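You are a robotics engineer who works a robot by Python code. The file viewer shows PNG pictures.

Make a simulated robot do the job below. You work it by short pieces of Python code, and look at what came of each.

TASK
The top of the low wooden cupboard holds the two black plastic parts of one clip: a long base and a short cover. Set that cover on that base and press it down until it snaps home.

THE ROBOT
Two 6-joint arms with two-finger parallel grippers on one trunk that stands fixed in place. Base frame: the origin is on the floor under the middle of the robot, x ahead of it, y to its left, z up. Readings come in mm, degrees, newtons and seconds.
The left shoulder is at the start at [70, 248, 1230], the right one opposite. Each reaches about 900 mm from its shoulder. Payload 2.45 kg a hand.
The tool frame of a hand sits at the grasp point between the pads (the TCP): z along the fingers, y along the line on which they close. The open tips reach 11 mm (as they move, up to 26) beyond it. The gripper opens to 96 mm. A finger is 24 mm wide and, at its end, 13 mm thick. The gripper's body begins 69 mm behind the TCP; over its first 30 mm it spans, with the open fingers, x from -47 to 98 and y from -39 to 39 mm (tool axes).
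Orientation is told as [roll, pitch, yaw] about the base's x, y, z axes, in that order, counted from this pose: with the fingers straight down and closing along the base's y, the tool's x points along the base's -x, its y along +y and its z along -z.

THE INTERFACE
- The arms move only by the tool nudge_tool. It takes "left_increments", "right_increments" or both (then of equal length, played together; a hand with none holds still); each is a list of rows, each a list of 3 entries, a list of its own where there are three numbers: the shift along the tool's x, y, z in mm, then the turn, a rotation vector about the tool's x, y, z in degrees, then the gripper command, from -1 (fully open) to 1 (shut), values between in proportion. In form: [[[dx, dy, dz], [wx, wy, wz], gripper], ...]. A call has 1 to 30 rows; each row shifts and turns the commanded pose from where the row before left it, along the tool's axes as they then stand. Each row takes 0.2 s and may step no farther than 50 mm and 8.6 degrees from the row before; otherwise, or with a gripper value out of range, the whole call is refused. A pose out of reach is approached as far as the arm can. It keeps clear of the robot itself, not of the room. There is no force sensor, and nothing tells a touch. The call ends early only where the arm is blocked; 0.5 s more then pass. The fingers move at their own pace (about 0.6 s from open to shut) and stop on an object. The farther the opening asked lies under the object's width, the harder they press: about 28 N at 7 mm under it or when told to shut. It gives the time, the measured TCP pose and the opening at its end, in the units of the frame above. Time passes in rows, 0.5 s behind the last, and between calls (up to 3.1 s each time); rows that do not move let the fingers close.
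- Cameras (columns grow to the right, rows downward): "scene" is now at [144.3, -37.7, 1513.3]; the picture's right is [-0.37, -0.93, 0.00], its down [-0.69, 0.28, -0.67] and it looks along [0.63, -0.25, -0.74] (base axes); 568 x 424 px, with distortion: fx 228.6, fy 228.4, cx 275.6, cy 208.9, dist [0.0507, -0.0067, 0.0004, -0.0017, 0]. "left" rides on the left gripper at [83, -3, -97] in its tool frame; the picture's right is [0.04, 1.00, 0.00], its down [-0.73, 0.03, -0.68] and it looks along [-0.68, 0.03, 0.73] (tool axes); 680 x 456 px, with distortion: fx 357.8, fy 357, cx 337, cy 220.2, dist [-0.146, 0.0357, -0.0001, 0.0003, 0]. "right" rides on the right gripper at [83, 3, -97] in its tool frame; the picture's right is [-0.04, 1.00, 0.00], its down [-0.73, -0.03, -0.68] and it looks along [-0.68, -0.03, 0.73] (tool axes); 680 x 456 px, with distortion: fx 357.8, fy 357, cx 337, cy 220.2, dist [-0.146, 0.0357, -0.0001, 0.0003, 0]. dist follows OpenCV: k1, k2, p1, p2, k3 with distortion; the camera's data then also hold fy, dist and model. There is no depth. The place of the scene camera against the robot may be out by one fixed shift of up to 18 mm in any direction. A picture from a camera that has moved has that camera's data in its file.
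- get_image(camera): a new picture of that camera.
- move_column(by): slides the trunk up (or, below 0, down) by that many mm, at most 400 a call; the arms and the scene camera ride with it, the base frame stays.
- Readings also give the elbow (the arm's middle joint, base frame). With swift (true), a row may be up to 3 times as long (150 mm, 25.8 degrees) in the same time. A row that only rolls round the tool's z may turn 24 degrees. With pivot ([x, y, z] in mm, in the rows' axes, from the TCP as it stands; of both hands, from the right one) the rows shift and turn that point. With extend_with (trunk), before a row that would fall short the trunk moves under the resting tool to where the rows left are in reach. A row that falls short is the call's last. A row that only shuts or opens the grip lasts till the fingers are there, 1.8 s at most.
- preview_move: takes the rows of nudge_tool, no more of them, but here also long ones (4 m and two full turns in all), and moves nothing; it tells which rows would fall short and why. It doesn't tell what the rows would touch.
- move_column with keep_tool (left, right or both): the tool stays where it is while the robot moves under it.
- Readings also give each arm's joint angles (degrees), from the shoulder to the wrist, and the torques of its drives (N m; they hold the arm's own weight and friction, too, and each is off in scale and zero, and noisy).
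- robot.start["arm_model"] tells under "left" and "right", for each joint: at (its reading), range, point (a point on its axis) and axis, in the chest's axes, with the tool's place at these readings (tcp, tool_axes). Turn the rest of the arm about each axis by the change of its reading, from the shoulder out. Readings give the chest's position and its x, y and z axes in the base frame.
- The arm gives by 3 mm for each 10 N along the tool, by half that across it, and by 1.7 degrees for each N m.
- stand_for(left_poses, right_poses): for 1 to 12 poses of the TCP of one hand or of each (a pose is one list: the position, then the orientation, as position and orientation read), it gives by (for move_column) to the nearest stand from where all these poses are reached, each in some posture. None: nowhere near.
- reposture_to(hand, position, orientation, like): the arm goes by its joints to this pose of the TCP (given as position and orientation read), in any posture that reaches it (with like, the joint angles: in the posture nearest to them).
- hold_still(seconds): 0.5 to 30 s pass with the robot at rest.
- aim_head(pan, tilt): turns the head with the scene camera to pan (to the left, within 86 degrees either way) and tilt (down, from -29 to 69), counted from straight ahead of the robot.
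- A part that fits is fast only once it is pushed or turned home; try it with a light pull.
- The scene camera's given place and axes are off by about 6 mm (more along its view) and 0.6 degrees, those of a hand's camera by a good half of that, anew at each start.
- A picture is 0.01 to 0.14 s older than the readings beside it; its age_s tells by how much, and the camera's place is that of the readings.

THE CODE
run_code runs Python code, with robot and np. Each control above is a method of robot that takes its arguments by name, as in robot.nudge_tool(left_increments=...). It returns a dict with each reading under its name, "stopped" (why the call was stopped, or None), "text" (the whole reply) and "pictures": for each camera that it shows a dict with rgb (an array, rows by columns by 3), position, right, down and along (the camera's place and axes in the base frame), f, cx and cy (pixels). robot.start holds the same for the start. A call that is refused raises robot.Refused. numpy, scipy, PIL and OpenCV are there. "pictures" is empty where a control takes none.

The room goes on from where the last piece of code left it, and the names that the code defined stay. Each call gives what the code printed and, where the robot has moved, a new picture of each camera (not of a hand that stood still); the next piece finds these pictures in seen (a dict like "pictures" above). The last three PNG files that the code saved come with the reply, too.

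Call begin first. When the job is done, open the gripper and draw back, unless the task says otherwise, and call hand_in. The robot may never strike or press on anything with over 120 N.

Request:
begin()

```text
The code runs in /workdir/runs/start0.
time_s: 0.0
left_position: [679.0, 247.4, 1061.9]
left_orientation: [0.0, 0.0, 0.0]
left_grip_width: 95.9
left_joint angles: [124.3, 0.1, 0.0, 67.5, 0.0, -56.7, -0.1]
left_joint torques: [31.48, -1.52, -0.63, -9.33, 0.01, 0.07, -0.05]
left_elbow: [398.3, 249.6, 1417.7]
right_position: [427.2, -484.3, 1124.3]
right_orientation: [0.1, 0.1, 0.1]
right_grip_width: 96.2
right_joint angles: [170.4, 55.6, 0.0, 112.6, -61.1, -68.3, 20.0]
right_joint torques: [15.27, -11.79, 0.42, -3.34, -0.06, -0.03, -0.14]
right_elbow: [138.0, -556.0, 1435.3]
trunk travel left (down, up): [-714.0, 126.0]
chest position: [4.7, -1.2, 1230.5]
chest axes: [[1.0, 0.0004, -0.0037], [-0.0004, 1.0, 0.0014], [0.0037, -0.0014, 1.0]]
head pan, tilt: [-22.0, 47.4]
at 0 s; pictures: scene, right, left
```

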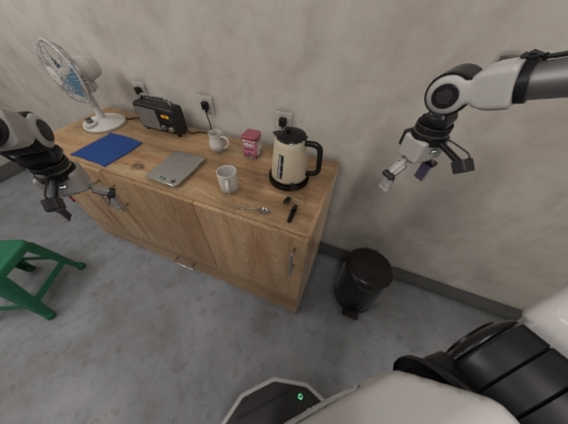

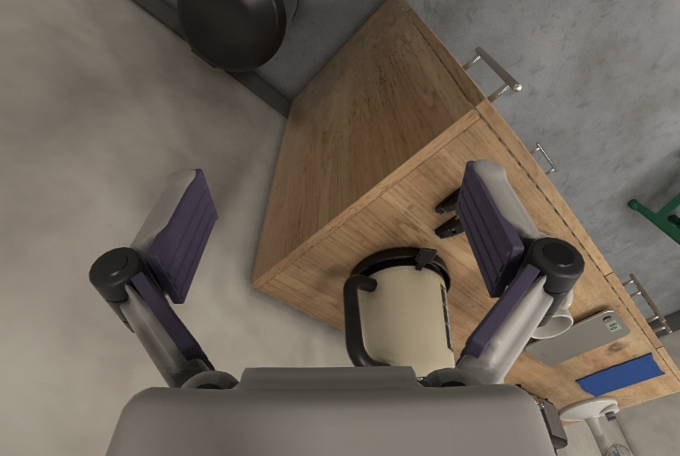

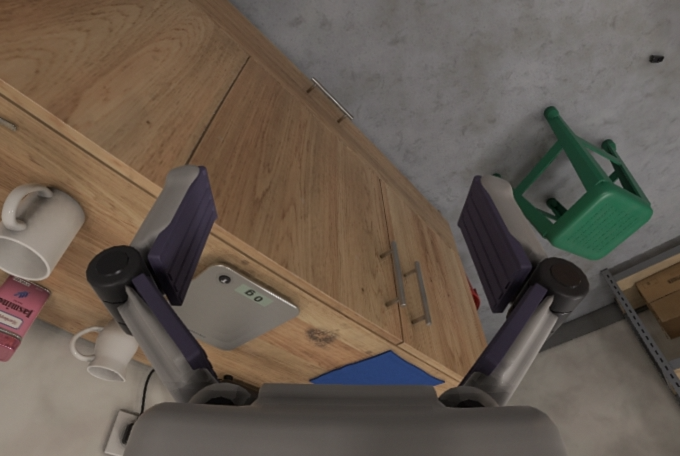

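```python
import numpy as np, cv2, json
from PIL import Image
s=robot.start
for k,v in s.items():
    if k=='pictures':
        for c,p in v.items():
            print(c,{kk:(vv if kk!='rgb' else vv.shape) for kk,vv in p.items()})
    else: print(k,v)
P=s['pictures']
def crop(p,box,sc,name):
    im=Image.fromarray(p['rgb']).crop(box)
    im=im.resize((int(im.width*sc),int(im.height*sc)),Image.BICUBIC); im.save(name)
crop(P['scene'],(200,110,360,270),6,'a.png')
crop(P['right'],(380,140,560,320),5,'b.png')
```

```text
stopped None
text time_s: 0.0
left_position: [679.0, 247.4, 1061.9]
left_orientation: [0.0, 0.0, 0.0]
left_grip_width: 95.9
left_joint angles: [124.3, 0.1, 0.0, 67.5, 0.0, -56.7, -0.1]
left_joint torques: [31.48, -1.52, -0.63, -9.33, 0.01, 0.07, -0.05]
left_elbow: [398.3, 249.6, 1417.7]
right_position: [427.2, -484.3, 1124.3]
right_orientation: [0.1, 0.1, 0.1]
right_grip_width: 96.2
right_joint angles: [170.4, 55.6, 0.0, 112.6, -61.1, -68.3, 20.0]
right_joint torques: [15.27, -11.79, 0.42, -3.34, -0.06, -0.03, -0.14]
right_elbow: [138.0, -556.0, 1435.3]
trunk travel left (down, up): [-714.0, 126.0]
chest position: [4.7, -1.2, 1230.5]
chest axes: [[1.0, 0.0004, -0.0037], [-0.0004, 1.0, 0.0014], [0.0037, -0.0014, 1.0]]
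head pan, tilt: [-22.0, 47.4]
time_s 0.0
left_position [679.0, 247.4, 1061.9]
left_orientation [0.0, 0.0, 0.0]
left_grip_width 95.9
left_joint angles [124.3, 0.1, 0.0, 67.5, 0.0, -56.7, -0.1]
left_joint torques [31.48, -1.52, -0.63, -9.33, 0.01, 0.07, -0.05]
left_elbow [398.3, 249.6, 1417.7]
right_position [427.2, -484.3, 1124.3]
right_orientation [0.1, 0.1, 0.1]
right_grip_width 96.2
right_joint angles [170.4, 55.6, 0.0, 112.6, -61.1, -68.3, 20.0]
right_joint torques [15.27, -11.79, 0.42, -3.34, -0.06, -0.03, -0.14]
right_elbow [138.0, -556.0, 1435.3]
trunk travel left (down, up) [-714.0, 126.0]
chest position [4.7, -1.2, 1230.5]
chest axes [[1.0, 0.0004, -0.0037], [-0.0004, 1.0, 0.0014], [0.0037, -0.0014, 1.0]]
head pan, tilt [-22.0, 47.4]
scene {'position': array([ 144.3,  -37.7, 1513.3]), 'right': array([-3.737e-01, -9.276e-01,  1.000e-04]), 'down': array([-0.6851,  0.2759, -0.6742]), 'along': array([ 0.6253, -0.252 , -0.7386]), 'f': 228.6, 'cx': 275.6, 'cy': 208.9, 'fy': 228.4, 'dist': array([ 0.0507, -0.0067,  0.0004, -0.0017,  0.    ]), 'model': 'radial', 'age_s': 0.043, 'rgb': (424, 568, 3)}
right {'position': array([ 344.5, -482.1, 1221.5]), 'right': array([0.0389, 0.9992, 0.0015]), 'down': array([ 0.7337, -0.0296,  0.6787]), 'along': array([ 0.6783, -0.0253, -0.7343]), 'f': 357.8, 'cx': 337.0, 'cy': 220.2, 'fy': 357.0, 'dist': array([-1.46e-01,  3.57e-02, -1.00e-04,  3.00e-04,  0.00e+00]), 'model': 'radial', 'age_s': 0.017, 'rgb': (456, 680, 3)}
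left {'position': array([ 596.2,  244.7, 1159.7]), 'right': array([-3.910e-02,  9.992e-01, -2.000e-04]), 'down': array([0.7343, 0.0288, 0.6782]), 'along': array([ 0.6778,  0.0264, -0.7349]), 'f': 357.8, 'cx': 337.0, 'cy': 220.2, 'fy': 357.0, 'dist': array([-1.46e-01,  3.57e-02, -1.00e-04,  3.00e-04,  0.00e+00]), 'model': 'radial', 'age_s': 0.034, 'rgb': (456, 680, 3)}
arm_model {'left': {'at': [124.33, 0.06, 0.0, 67.49, 0.04, -56.67, -0.1], 'range': [[-66.0, 170.0], [-23.0, 147.0], [0.0, 0.0], [2.0, 144.0], [-164.0, 164.0], [-115.0, 115.0], [-172.0, 172.0]], 'point': [[65.4, 177.6, 0.3], [65.4, 249.9, 0.2], [158.3, 250.1, 64.1], [392.5, 250.6, 187.7], [493.0, 250.6, 159.5], [670.5, 250.5, 44.4], [670.9, 250.4, -10.6]], 'axis': [[0.0, -1.0, 0.0014], [-0.567, 0.0011, 0.8237], [0.0, 0.0, 0.0], [-0.0009, 1.0, -0.002], [-0.8392, 0.0004, 0.5439], [0.0013, -1.0, 0.0026], [-0.0067, 0.0026, 1.0]], 'slides': [False, False, False, False, False, False, False], 'tcp': [671.9, 250.0, -162.2], 'tool_axes': [[-1.0, 0.0005, -0.0067], [0.0005, 1.0, -0.0026], [0.0067, -0.0026, -1.0]]}, 'right': {'at': [170.44, 55.63, 0.0, 112.63, -61.14, -68.3, 19.96], 'range': [[-66.0, 170.0], [-23.0, 147.0], [0.0, 0.0], [2.0, 144.0], [-164.0, 164.0], [-115.0, 115.0], [-172.0, 172.0]], 'point': [[65.4, -174.2, 0.7], [65.4, -246.5, 0.8], [75.7, -339.5, 63.8], [130.4, -556.4, 205.5], [232.0, -548.5, 183.3], [417.3, -481.3, 106.1], [417.6, -481.4, 51.1]], 'axis': [[0.0, -1.0, 0.0014], [0.9867, -0.0002, -0.1623], [0.0, 0.0, 0.0], [0.134, 0.5656, 0.8137], [0.8755, 0.3171, -0.3646], [0.3419, -0.9397, 0.0037], [0.0065, -0.0016, -1.0]], 'slides': [False, False, False, False, False, False, False], 'tcp': [418.6, -481.7, -100.5], 'tool_axes': [[-1.0, -0.0007, -0.0065], [-0.0007, 1.0, -0.0016], [0.0065, -0.0016, -1.0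]]}}
at 0 s; pictures: a.png, b.png
```

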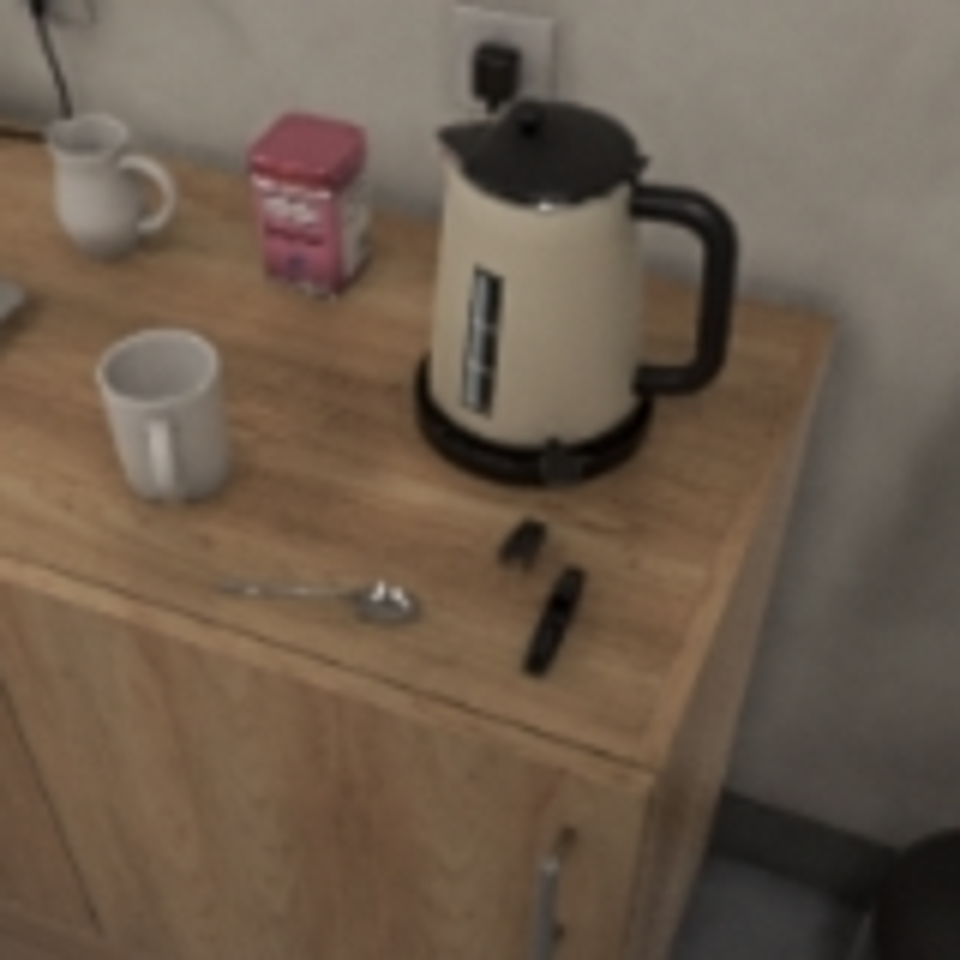

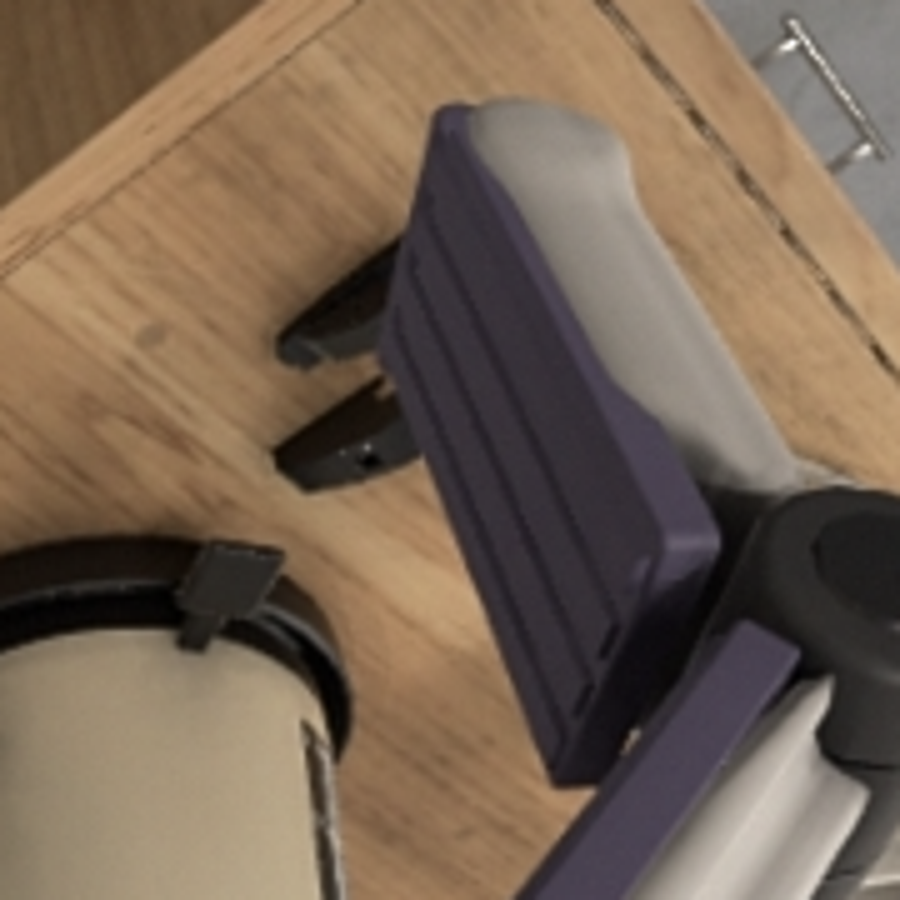

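```python
from scipy.spatial.transform import Rotation as Rot
def KD(p): return np.array([[p['f'],0,p['cx']],[0,p.get('fy',p['f']),p['cy']],[0,0,1.]]), np.array(p['dist'],float)
def camR(p):
    M=np.array([p['right'],p['down'],p['along']],float).T
    U,_,Vt=np.linalg.svd(M); return U@Vt
def ray(p,uv):
    K,D=KD(p)
    n=cv2.undistortPointsIter(np.array([[uv]],float),K,D,None,None,(3,100,1e-9))[0,0]
    d=camR(p)@np.array([n[0],n[1],1.]); return np.array(p['position'],float), d/np.linalg.norm(d)
def proj(p,X):
    K,D=KD(p); X=np.atleast_2d(np.array(X,float))
    Y=(X-p['position'])@camR(p)
    return cv2.projectPoints(Y,np.zeros(3),np.zeros(3),K,D)[0][:,0]
def onz(p,uv,z):
    o,d=ray(p,uv); return o+d*(z-o[2])/d[2]
def tri(obs):
    A=np.zeros((3,3));b=np.zeros(3)
    for p,uv in obs:
        o,d=ray(p,uv); M=np.eye(3)-np.outer(d,d); A+=M;b+=M@o
    X=np.linalg.solve(A,b)
    return X,[np.round(proj(p,X)[0]-uv,1) for p,uv in obs]
np.set_printoptions(precision=2,suppress=True)
print(tri([(P['scene'],(309,238.5)),(P['right'],(477,111))]))
print(tri([(P['scene'],(339,163)),(P['right'],(252,285))]))
print(tri([(P['scene'],(200+530/6,110+525/6)),(P['right'],(380+290/5,140+470/5))]))
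print(tri([(P['scene'],(200+572/6,110+572/6)),(P['right'],(380+290/5,140+350/5))]))
print(tri([(P['scene'],(200+560/6,110+465/6)),(P['right'],(380+230/5,140+575/5))]))
```

```text
(array([ 533.86, -324.33,  839.5 ]), [array([0.4, 0.9]), array([0.2, 2.9])])
(array([ 870.02, -660.17,  835.33]), [array([-0.2,  2.2]), array([-1.5,  5.5])])
(array([ 747.54, -339.61,  835.66]), [array([0.3, 1.9]), array([-0.3,  5.1])])
(array([ 695.61, -347.62,  836.81]), [array([0.4, 1.8]), array([-0.2,  5.1])])
(array([ 756.94, -364.43,  872.74]), [array([0.3, 2.4]), array([-0.6,  6.6])])
at 0 s; pictures: none, as the robot has not moved
```

```python
def sc(u,v,z=835): return onz(P['scene'],(200+u/6,110+v/6),z)
for n,a in dict(cov1=(530,527,842),cov2=(513,562,842),b1=(572,574,840),b2=(535,670,840),kettle_front=(530,482,835),kl=(417,400,850),kr=(653,400,850),spoon=(385,602,840),spoonend=(220,590,838),mug=(175,480,835),ktop=(530,120,1080),corner=(655,772,835),edge=(0,560,835)).items(): print(n,sc(*a))
```

```text
cov1 [ 750.73 -339.2   842.  ]
cov2 [ 724.35 -314.81  842.  ]
b1 [ 700.98 -348.    840.  ]
b2 [ 634.24 -290.65  840.  ]
kettle_front [ 799.19 -361.18  835.  ]
kl [ 898.64 -312.09  850.  ]
kr [ 832.39 -476.37  850.  ]
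spoon [ 724.13 -222.52  840.  ]
spoonend [ 777.07 -124.83  838.  ]
mug [ 896.61 -124.11  835.  ]
ktop [ 862.21 -378.2  1080.  ]
corner [ 539.45 -326.78  835.  ]
edge [862.4    5.41 835.  ]
at 0 s; pictures: none, as the robot has not moved
```

```python
R0=np.diag([-1.,1,-1])
def o2R(o): return Rot.from_euler('xyz',o,degrees=True).as_matrix()@R0
def R2o(R): return Rot.from_matrix(R@R0).as_euler('xyz',degrees=True)
last=dict(robot.start)
grip={'left':-1,'right':-1}
def pose(h): return np.array(last[h+'_position'],float), o2R(last[h+'_orientation'])
def mkrows(p0,Ra,p1,Rb,g,step=25,astep=6,n=None):
    rv=Rot.from_matrix(Ra.T@Rb).as_rotvec()
    if n is None: n=int(max(1,np.ceil(np.linalg.norm(p1-p0)/step),np.ceil(np.degrees(np.linalg.norm(rv))/astep)))
    rows=[];R=Ra.copy();d=(p1-p0)/n
    for i in range(n):
        rows.append([[float(x) for x in R.T@d],[float(x) for x in np.degrees(rv/n)],float(g)])
        R=R@Rot.from_rotvec(rv/n).as_matrix()
    return rows
def show(r,h):
    print('t',r['time_s'],'stopped',r['stopped'],h,r[h+'_position'],r[h+'_orientation'],'w',r[h+'_grip_width'],'q',r[h+'_joint angles'],'tau',r[h+'_joint torques'])
def nud(h,rows,**k):
    global last
    r=robot.nudge_tool(**{h+'_increments':rows},**k); last=r; show(r,h); return r
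def goto(h,p,o,g=None,step=25,astep=6,preview=False,n=None):
    if g is None: g=grip[h]
    p0,Ra=pose(h); Rb=o if np.shape(o)==(3,3) else o2R(o)
    rows=mkrows(p0,Ra,np.array(p,float),Rb,g,step,astep,n)
    if preview: return print(robot.preview_move(**{h+'_increments':rows})['text'])
    grip[h]=g
    for i in range(0,len(rows),30):
        r=nud(h,rows[i:i+30])
        if r['stopped']: print(r['text']); break
    return r
goto('right',[620,-280,980],[0,0,-40],preview=True)
print(robot.stand_for(right_poses=[[738,-327,845,0,0,-40],[668,-319,845,0,0,-40],[620,-280,980,0,0,-40]])['text'])
```

```text
every row is in reach
by: None
at 0 s; pictures: scene
```

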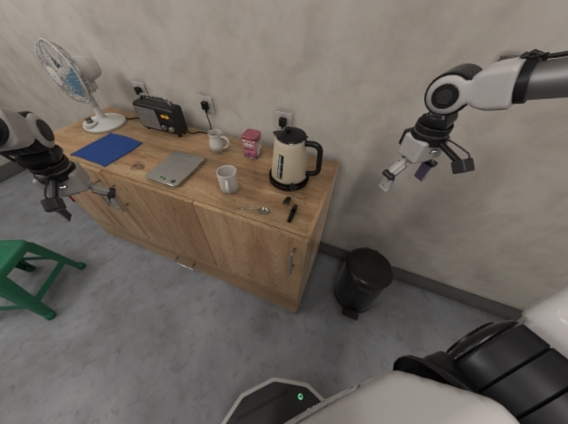

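```python
for ps in [[738,-327,845,0,0,-40],[668,-319,845,0,0,-40],[620,-280,980,0,0,-40],[738,-327,845,0,-15,-40],[738,-327,845,0,-30,-40]]:
    print(ps,robot.stand_for(right_poses=[ps])['text'])
def prev(h,p,o):
    p0,Ra=pose(h); Rb=o if np.shape(o)==(3,3) else o2R(o)
    rows=mkrows(p0,Ra,np.array(p,float),Rb,grip[h],n=10)
    print(p,o,robot.preview_move(**{h+'_increments':rows})['text'])
prev('right',[738,-327,845],[0,0,-40])
prev('right',[668,-319,845],[0,0,-40])
```

```text
[738, -327, 845, 0, 0, -40] by: None
[668, -319, 845, 0, 0, -40] by: -100.0
[620, -280, 980, 0, 0, -40] by: 0.0
[738, -327, 845, 0, -15, -40] by: -100.0
[738, -327, 845, 0, -30, -40] by: -200.0
[738, -327, 845] [0, 0, -40] right hand would fall short: row 10 (row 10: the arm is stretched; short by 6.0 mm and 1.0 degrees; the last pose is in reach with the trunk moved by -50.0 mm; with extend_with the robot looks for a place from which the rows are in reach)
[668, -319, 845] [0, 0, -40] every row is in reach
at 0 s; pictures: scene
```

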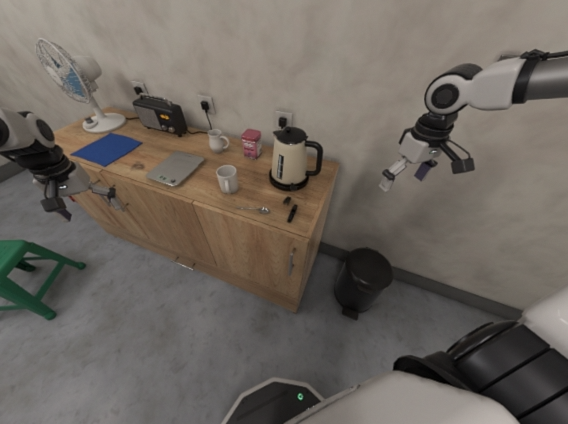

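```python
r=goto('right',[600,-265,1000],[0,0,-40])
print(r['text'])
```

```text
t 3.9 stopped None right [598.6, -264.7, 1000.5] [0.2, 0.1, -39.9] w 96.2 q [128.9, 2.5, 0.0, 92.2, -2.3, -36.4, 39.8] tau [32.65, 0.09, 0.25, -5.0, -0.16, -0.12, -0.14]
time_s: 3.9
left_position: [679.6, 248.6, 1061.9]
left_orientation: [0.0, 0.1, 0.0]
left_grip_width: 95.9
left_joint angles: [124.6, 0.0, 0.0, 67.8, 0.0, -56.6, 0.0]
left_joint torques: [31.84, -1.87, -0.48, -10.32, 0.19, 0.2, -0.08]
left_elbow: [397.2, 248.6, 1415.8]
right_position: [598.6, -264.7, 1000.5]
right_orientation: [0.2, 0.1, -39.9]
right_grip_width: 96.2
right_joint angles: [128.9, 2.5, 0.0, 92.2, -2.3, -36.4, 39.8]
right_joint torques: [32.65, 0.09, 0.25, -5.0, -0.16, -0.12, -0.14]
right_elbow: [380.9, -264.0, 1440.4]
right joints allow a turn about the tool's z of: [130.0, -210.0]
trunk travel left (down, up): [-714.0, 126.0]
chest position: [6.0, -0.8, 1230.1]
chest axes: [[1.0, 0.0, -0.0047], [0.0, 1.0, 0.0001], [0.0047, -0.0001, 1.0]]
head pan, tilt: [-22.0, 47.4]
at 4 s; pictures: scene, right
```

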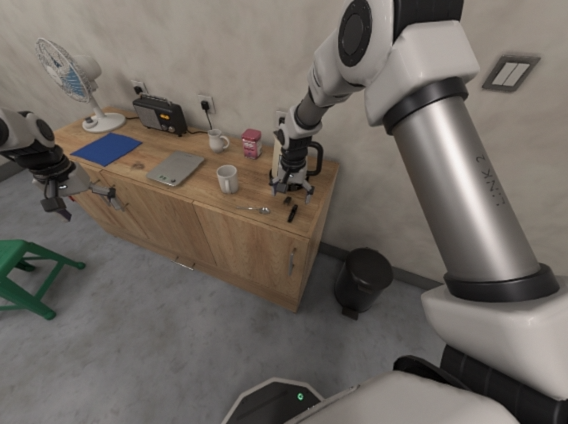

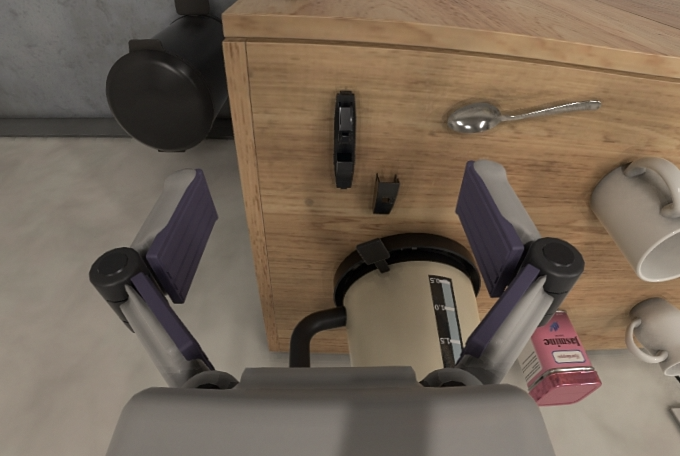

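```python
V={}
V['v1']=seen['right']
def zoom(p,box,sc,name,gamma=0.6):
    a=p['rgb'][box[1]:box[3],box[0]:box[2]].astype(float)/255
    a=(np.clip(a,0,1)**gamma*255).astype(np.uint8)
    a=cv2.resize(a,None,fx=sc,fy=sc,interpolation=cv2.INTER_CUBIC)
    Image.fromarray(a).save(name)
zoom(V['v1'],(305,80,425,230),7,'a.png')
for n,uv in dict(b1=(345,92),b2=(344,187),c1=(387,177),c2=(382,213),corner=(224,40),kf=(410,234),sw=(372,243)).items(): print(n,onz(V['v1'],uv,838))
print(tri([(V['v1'],(223,39)),(P['right'],(477,111))]))
```

```text
b1 [ 621.87 -277.73  838.  ]
b2 [ 688.95 -338.08  838.  ]
c1 [ 706.34 -302.22  838.  ]
c2 [ 737.58 -331.76  838.  ]
corner [ 535.06 -313.6   838.  ]
kf [ 780.27 -327.9   838.  ]
sw [ 764.14 -365.21  838.  ]
(array([ 535.25, -319.16,  826.14]), [array([0.6, 2.1]), array([ 0.8, -1.1])])
at 4 s; pictures: a.png
```

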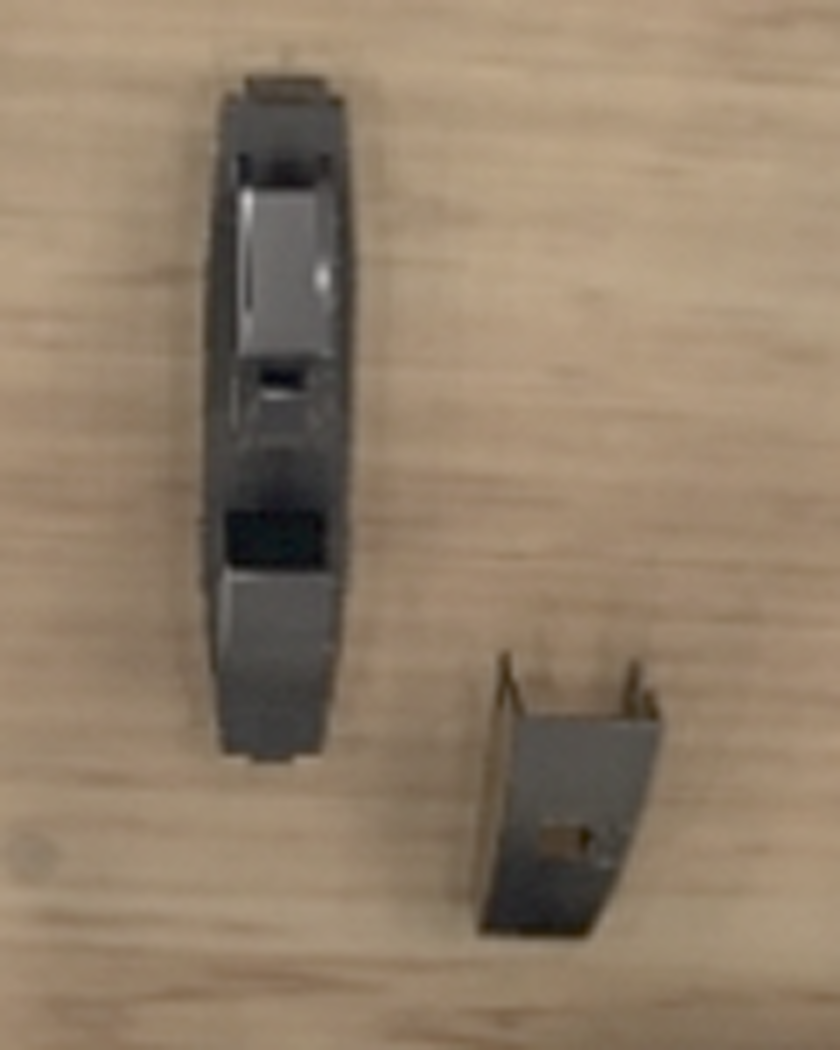

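```python
last=robot.move_column(by=-130,keep_tool='both'); print(last['text'])
r=goto('right',[625,-283,900],[0,0,-42])
V['v2']=robot.get_image(camera='right')['pictures']['right']
zoom(V['v2'],(270,60,470,300),4,'a.png')
```

```text
time_s: 6.6
left_position: [679.3, 248.7, 1062.4]
left_orientation: [0.0, 0.1, 0.0]
left_grip_width: 95.9
left_joint angles: [132.8, 0.0, 0.0, 59.3, 0.0, -73.3, 0.0]
left_joint torques: [30.12, -1.51, -0.44, -11.56, 0.1, 0.26, -0.12]
left_elbow: [365.5, 247.2, 1332.9]
right_position: [599.1, -264.8, 1001.6]
right_orientation: [0.1, 0.1, -39.9]
right_grip_width: 96.2
right_joint angles: [141.7, 2.4, 0.0, 89.0, -2.2, -52.4, 39.7]
right_joint torques: [28.77, -0.83, 0.8, -5.73, -0.04, 0.05, -0.12]
right_elbow: [328.1, -265.0, 1373.1]
trunk travel left (down, up): [-584.0, 256.0]
chest position: [5.1, 0.3, 1098.9]
chest axes: [[1.0, 0.0, -0.0045], [0.0, 1.0, 0.0001], [0.0045, -0.0001, 1.0]]
head pan, tilt: [-22.0, 47.4]
t 8.2 stopped None right [624.6, -283.6, 900.3] [0.1, -0.4, -42.1] w 96.2 q [129.2, 4.6, 0.0, 85.2, -4.3, -43.5, 41.6] tau [33.53, -0.07, 0.45, -5.34, -0.14, 0.13, -0.09]
at 8 s; pictures: scene, right, a.png
```

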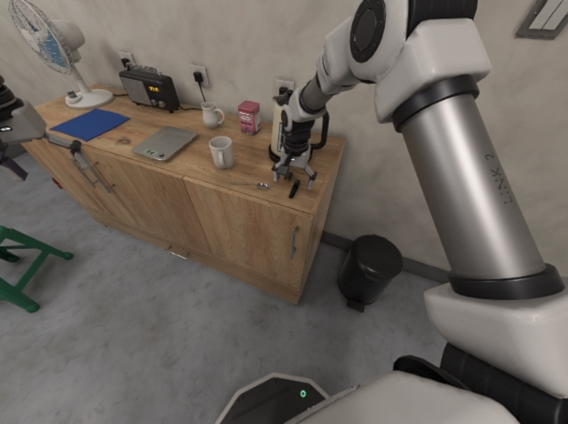

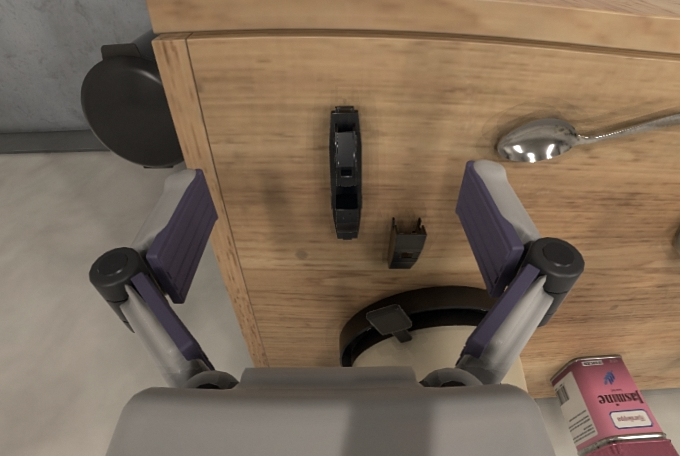

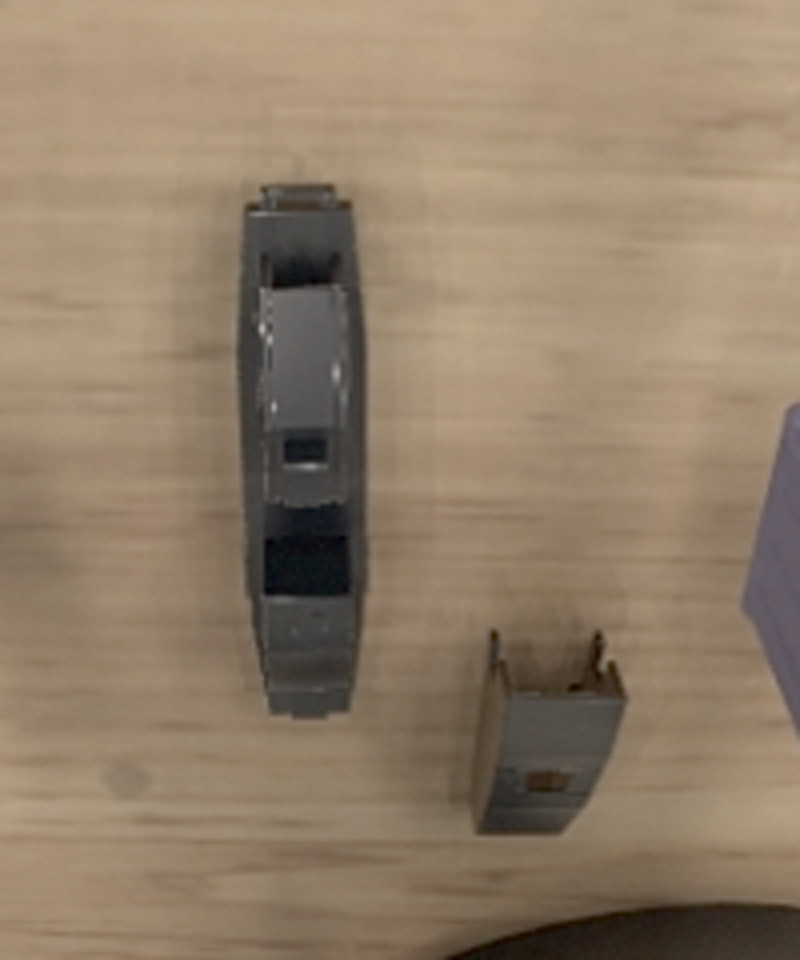

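```python
print(tri([(V['v1'],(305+30/7,80+852/7)),(V['v2'],(270+126/4,60+777/4))]))
print(tri([(V['v1'],(223,39)),(V['v2'],(153,35)),(P['right'],(477,111))]))
print('hole cover',tri([(V['v1'],(305+565/7,80+840/7)),(V['v2'],(270+548/4,60+778/4))]))
print('hole base',tri([(V['v1'],(305+283/7,80+380/7)),(V['v2'],(270+305/4,60+450/4))]))
goto('right',[625,-300,930],[0,0,-42])
goto('right',[645,-335,910],[0,-10,48],preview=True)
```

```text
(array([ 688.81, -382.5 ,  823.48]), [array([0.9, 0.3]), array([-1.3, -0.4])])
(array([ 535.89, -318.59,  824.29]), [array([2.4, 1.5]), array([-2.3,  1.3]), array([ 0.6, -1.3])])
hole cover (array([ 722.63, -315.61,  844.48]), [array([ 1.1, -0.2]), array([-1.5,  0.3])])
hole base (array([ 645.78, -297.48,  847.71]), [array([1.1, 0.2]), array([-1.7, -0.3])])
t 9.0 stopped None right [624.5, -300.2, 929.4] [0.0, 0.2, -42.0] w 96.2 q [131.7, 6.9, 0.0, 83.7, -5.9, -47.9, 40.9] tau [31.89, -1.34, 0.65, -5.68, -0.15, -0.08, -0.13]
every row is in reach
at 9 s; pictures: scene, right
```

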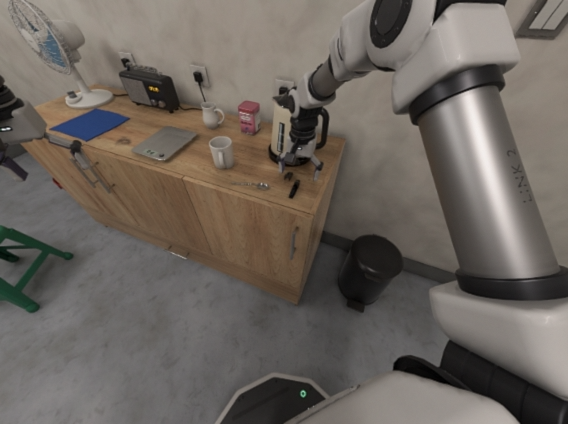

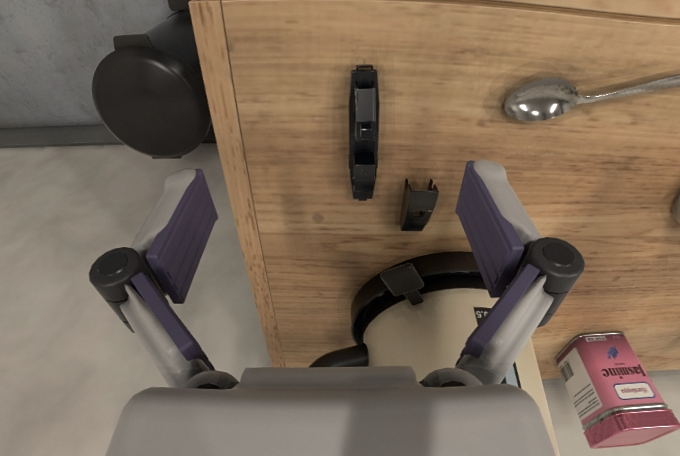

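```python
V['v3']=seen['right']
goto('right',[640,-330,915],[0,0,48])
goto('right',[655,-328,880],[0,-15,48])
V['v4']=robot.get_image(camera='right')['pictures']['right']
uv=proj(V['v4'],[[665,-315,835],[722,-316,835]]);print(uv)
```

```text
t 12.8 stopped None right [641.6, -329.0, 914.7] [0.2, 0.2, 48.0] w 96.2 q [128.1, 9.9, 0.0, 78.3, -8.0, -49.7, -50.6] tau [33.8, -1.85, 0.99, -5.0, -0.12, -0.06, -0.13]
t 14.0 stopped None right [653.7, -328.2, 879.2] [-0.2, -15.1, 48.0] w 96.2 q [126.4, 15.6, 0.0, 83.2, 6.8, -34.6, -66.7] tau [33.7, -1.98, 0.89, -5.29, 0.02, 0.11, -0.19]
[[342.38 148.82]
 [267.33 198.16]]
at 14 s; pictures: scene, right
```

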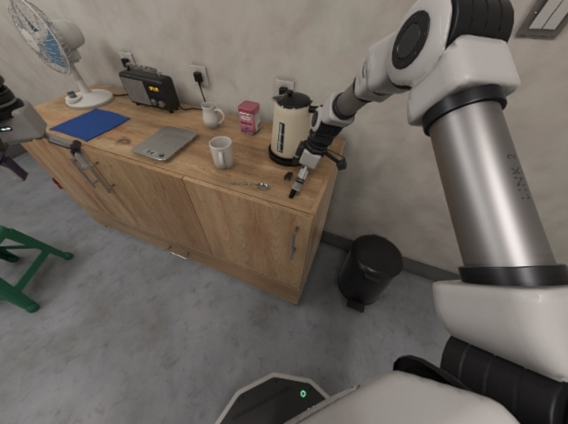

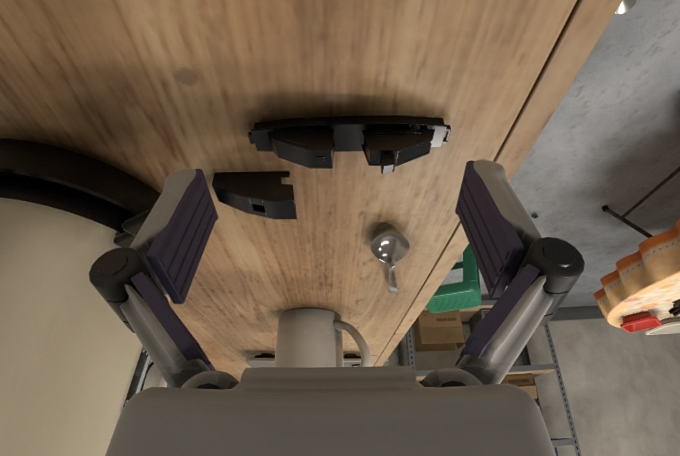

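```python
def zoomr(p,box,sc,name,gamma=0.55):
    a=p['rgb'][box[1]:box[3],box[0]:box[2]].astype(float)/255
    a=(np.clip(a,0,1)**gamma*255).astype(np.uint8)
    a=cv2.resize(a,None,fx=sc,fy=sc,interpolation=cv2.INTER_CUBIC)[::-1,::-1]
    Image.fromarray(np.ascontiguousarray(a)).save(name)
zoomr(V['v4'],(200,100,470,235),5,'a.png')
```

```text
at 14 s; pictures: a.png
```

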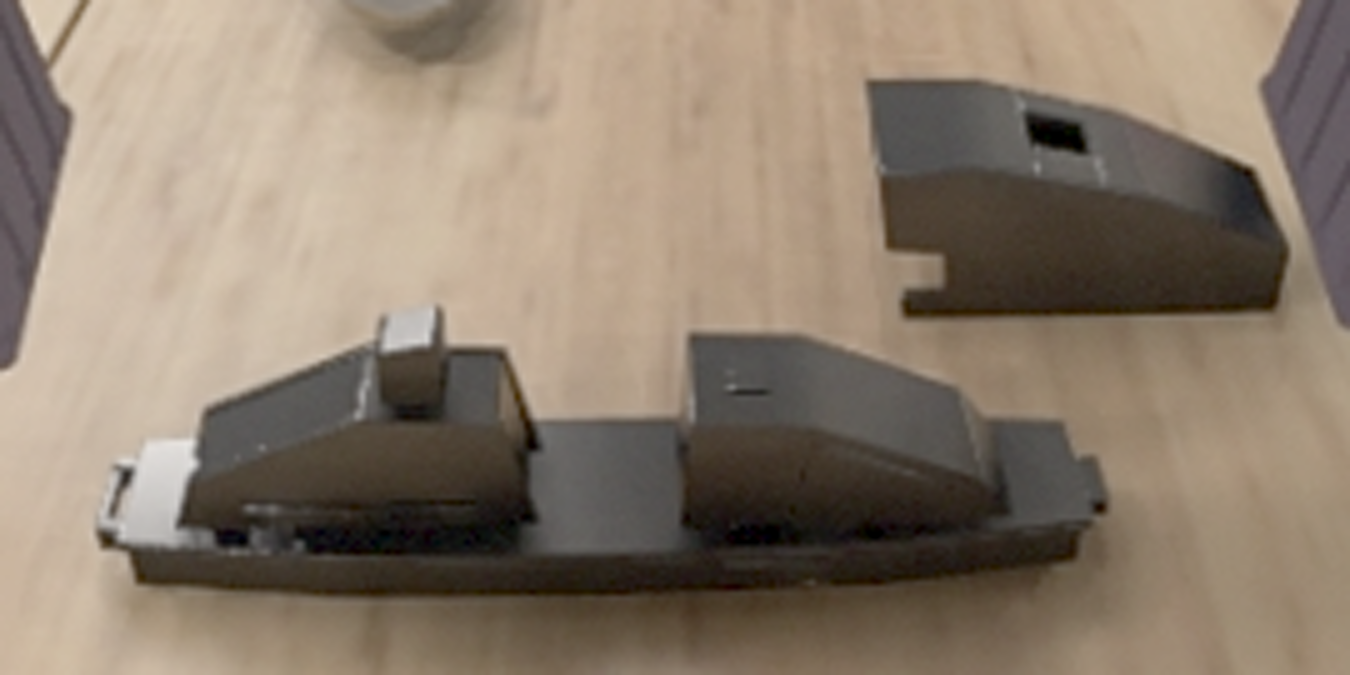

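```python
VP={}
def snap(name,h='right'):
    r=robot.get_image(camera=h); V[name]=r['pictures'][h]; VP[name]=pose(h); return V[name]
snap('v4')
goto('right',[650,-328,868],[0,-32,48])
snap('v5')
zoomr(V['v5'],(200,80,470,235),5,'a.png')
print(proj(V['v5'],[[665,-315,835],[722,-316,835]]))
```

```text
t 15.8 stopped None right [651.6, -328.4, 869.7] [-0.2, -31.7, 48.0] w 96.2 q [126.8, 23.3, 0.0, 90.6, 37.9, -26.2, -101.8] tau [31.14, -3.71, 0.63, -4.24, 0.26, -0.02, -0.22]
[[334.7  148.45]
 [258.59 182.79]]
at 16 s; pictures: scene, right, a.png
```

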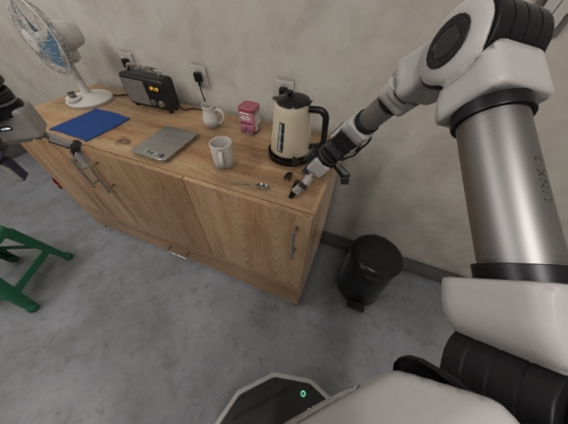

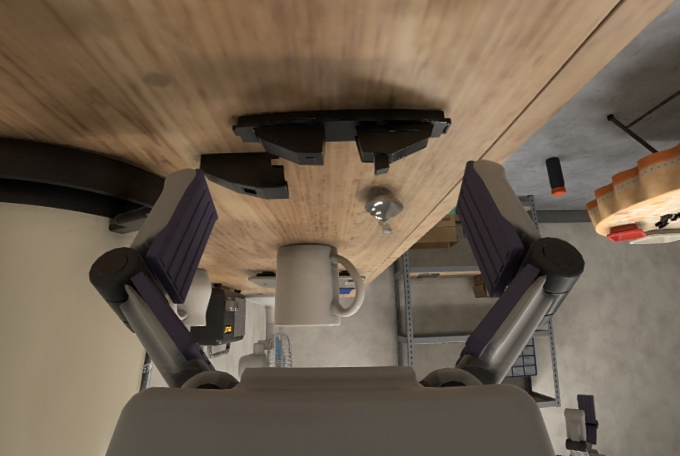

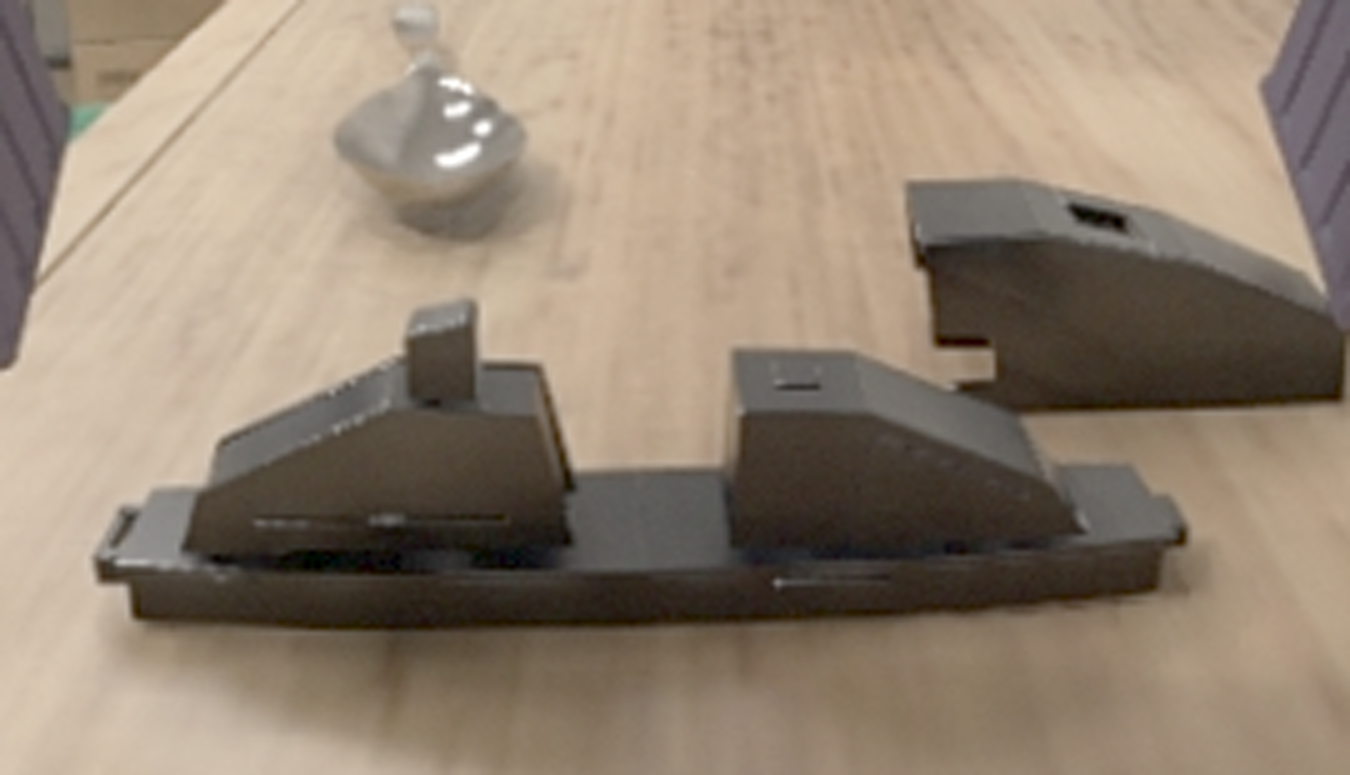

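```python
for uv in [(410,234),(372,243),(345,262),(450,241),(472,259)]: print(uv,onz(V['v1'],uv,826))
# kettle silhouette rays
for nm,p,uvs in [('v1',V['v1'],[(346,305),(349,364),(476,300)]),('s',P['scene'],[(200+447/6,110+160/6),(200+635/6,110+200/6),(200+430/6,110+370/6),(200+643/6,110+380/6)]),('r',P['right'],[(357,300),(359,340),(449,290),(454,360)])]:
    for uv in uvs:
        o,d=ray(p,uv); n=np.array([-d[1],d[0]])/np.hypot(d[0],d[1]); print(nm,uv,n,n@o[:2],'dist of (850,-385):',n@(np.array([850,-385])-o[:2]))
im=V['v1']['rgb'].copy()
for z,rr in [(826,80),(850,80),(900,72),(950,68)]:
    t=np.linspace(0,6.283,60); X=np.c_[848+rr*np.cos(t),-385+rr*np.sin(t),z+0*t]
    for u in proj(V['v1'],X): cv2.circle(im,(int(u[0]),int(u[1])),1,(255,0,0),-1)
Image.fromarray(im).resize((1360,912)).save('a.png')
```

```text
(410, 234) [ 791.5  -333.32  826.  ]
(372, 243) [ 774.62 -372.35  826.  ]
(345, 262) [ 778.53 -415.34  826.  ]
(450, 241) [ 831.32 -306.34  826.  ]
(472, 259) [ 876.93 -302.19  826.  ]
v1 (346, 305) [0.65 0.76] 187.33515856428764 dist of (850,-385): 69.52038443448768
v1 (349, 364) [0.64 0.77] 184.92478963327943 dist of (850,-385): 67.96990229460688
v1 (476, 300) [0.29 0.96] -46.54477640598218 dist of (850,-385): -76.7161655567329
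s (274.5, 136.66666666666666) [0.37 0.93] 18.20759856782307 dist of (850,-385): -62.38548033188423
s (305.8333333333333, 143.33333333333334) [0.51 0.86] 40.54789904058857 dist of (850,-385): 57.79745058879295
s (271.6666666666667, 171.66666666666666) [0.35 0.94] 15.770281210314687 dist of (850,-385): -75.27361252351791
s (307.1666666666667, 173.33333333333334) [0.53 0.85] 44.15815464411963 dist of (850,-385): 77.58059003670881
r (357, 300) [-0.03  1.  ] -491.7973024757989 dist of (850,-385): 82.53871025721297
r (359, 340) [-0.03  1.  ] -491.9048310651821 dist of (850,-385): 82.37336556153147
r (449, 290) [-0.33  0.95] -567.9253553865195 dist of (850,-385): -72.56154499787998
r (454, 360) [-0.29  0.96] -561.6701935674421 dist of (850,-385): -54.70231552473045
at 16 s; pictures: a.png
```

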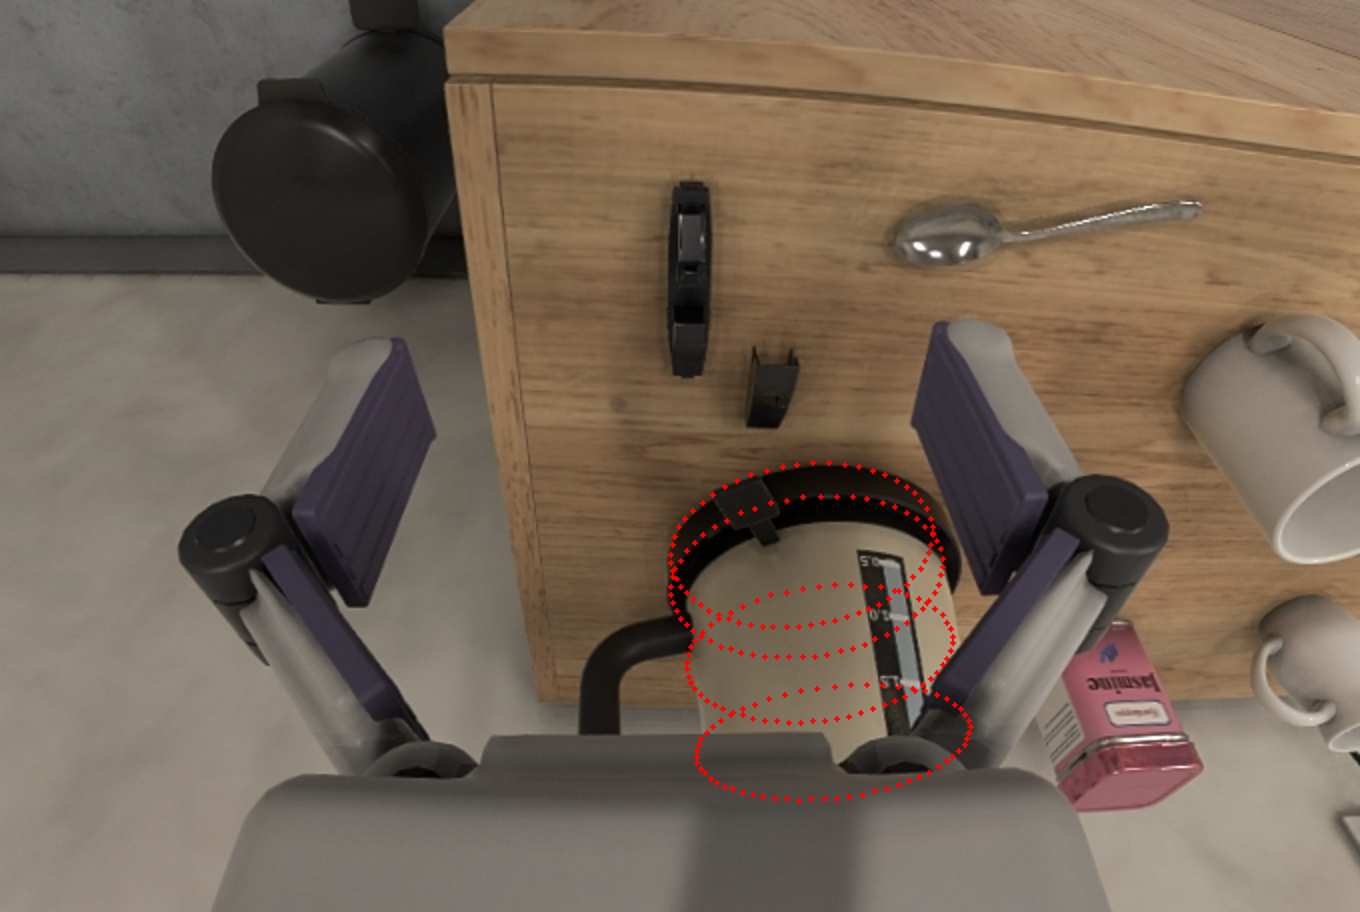

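```python
goto('right',[640,-310,900],[0,0,48]); snap('v6')
goto('right',[640,-305,895],[0,0,93]); snap('v7')
goto('right',[640,-292,890],[0,0,138],preview=True)
goto('right',[640,-292,890],[0,0,138]); snap('v8')
print(proj(V['v8'],[[646,-297,847]]))
zoomr(V['v8'],(260,20,420,230),5,'a.png')
```

```text
t 17.5 stopped None right [638.3, -309.4, 900.1] [0.3, -0.3, 47.8] w 96.2 q [127.2, 7.9, 0.0, 80.4, -5.9, -46.5, -50.0] tau [32.57, -1.23, 0.5, -5.91, -0.1, -0.11, -0.19]
t 19.4 stopped None right [640.2, -304.7, 895.5] [-0.3, 0.1, 93.4] w 96.2 q [126.6, 7.0, 0.0, 80.2, -5.8, -45.8, -95.1] tau [33.91, -1.25, 0.9, -5.16, -0.17, 0.03, -0.13]
every row is in reach
t 21.5 stopped None right [640.1, -292.6, 890.3] [0.1, -0.2, 137.9] w 96.2 q [126.0, 5.5, 0.0, 80.1, -4.5, -45.8, -139.2] tau [33.04, -1.54, -0.15, -5.13, 0.13, 0.04, -0.14]
[[333.25 130.58]]
at 22 s; pictures: scene, right, a.png
```

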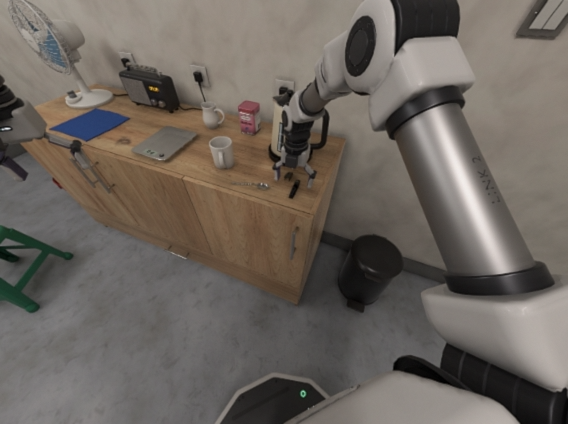

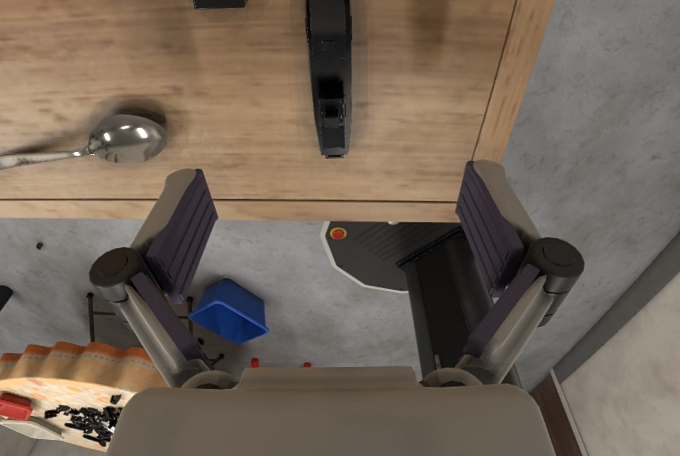

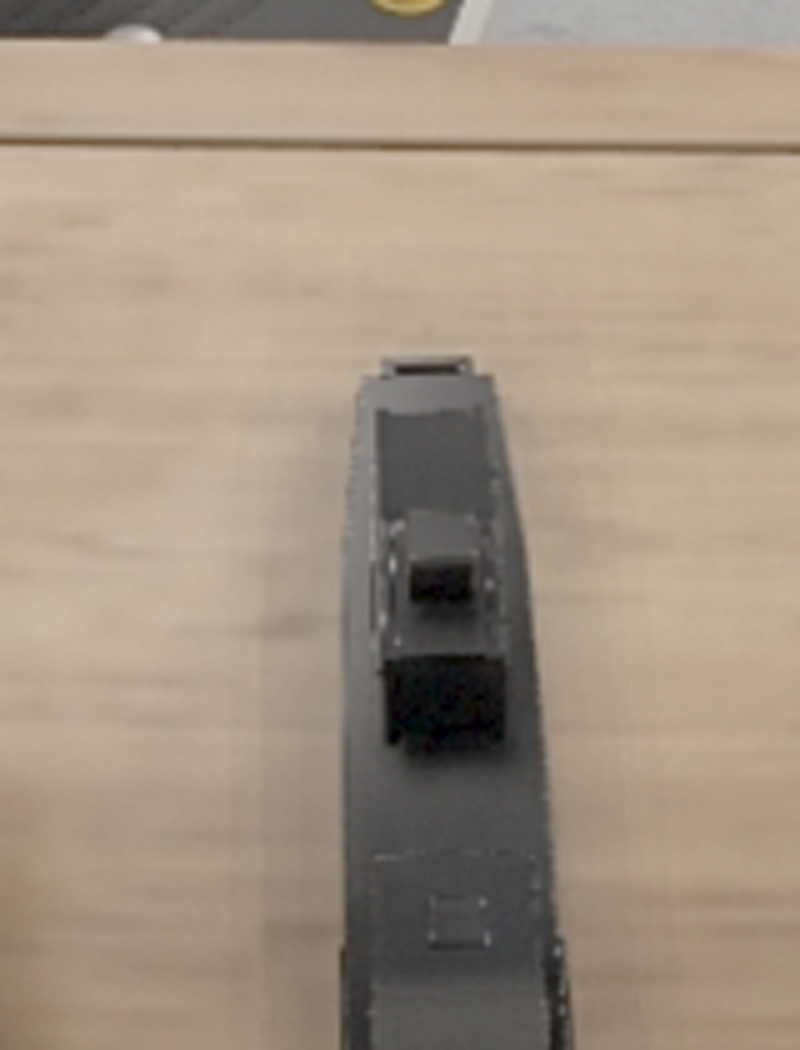

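```python
goto('right',[650,-301,860],[0,0,138]); snap('v9')
zoomr(V['v9'],(260,40,420,250),5,'a.png')
goto('right',[640,-292,900],[0,0,138])
nud('right',[[[0,0,0],[0,0,0],0.62]]); grip['right']=0.62
snap('g18')
zoomr(V['g18'],(240,60,440,320),4,'b.png')
```

```text
t 22.5 stopped None right [649.7, -301.2, 861.2] [0.1, -0.3, 137.7] w 96.2 q [121.6, 6.3, 0.0, 76.7, -4.7, -44.7, -139.8] tau [35.21, -1.1, 0.66, -5.26, -0.08, 0.1, -0.08]
t 23.4 stopped None right [640.8, -291.6, 897.2] [0.0, 0.2, 138.2] w 96.2 q [126.9, 5.3, 0.0, 80.6, -4.7, -45.8, -139.2] tau [33.61, -1.24, 0.22, -5.76, 0.03, -0.06, -0.23]
t 24.4 stopped None right [640.4, -291.5, 899.4] [0.0, 0.1, 138.2] w 18.6 q [126.9, 5.4, 0.0, 80.4, -4.6, -46.1, -139.3] tau [33.14, -1.26, 0.62, -5.58, -0.07, -0.05, -0.19]
at 24 s; pictures: scene, right, a.png, b.png
```

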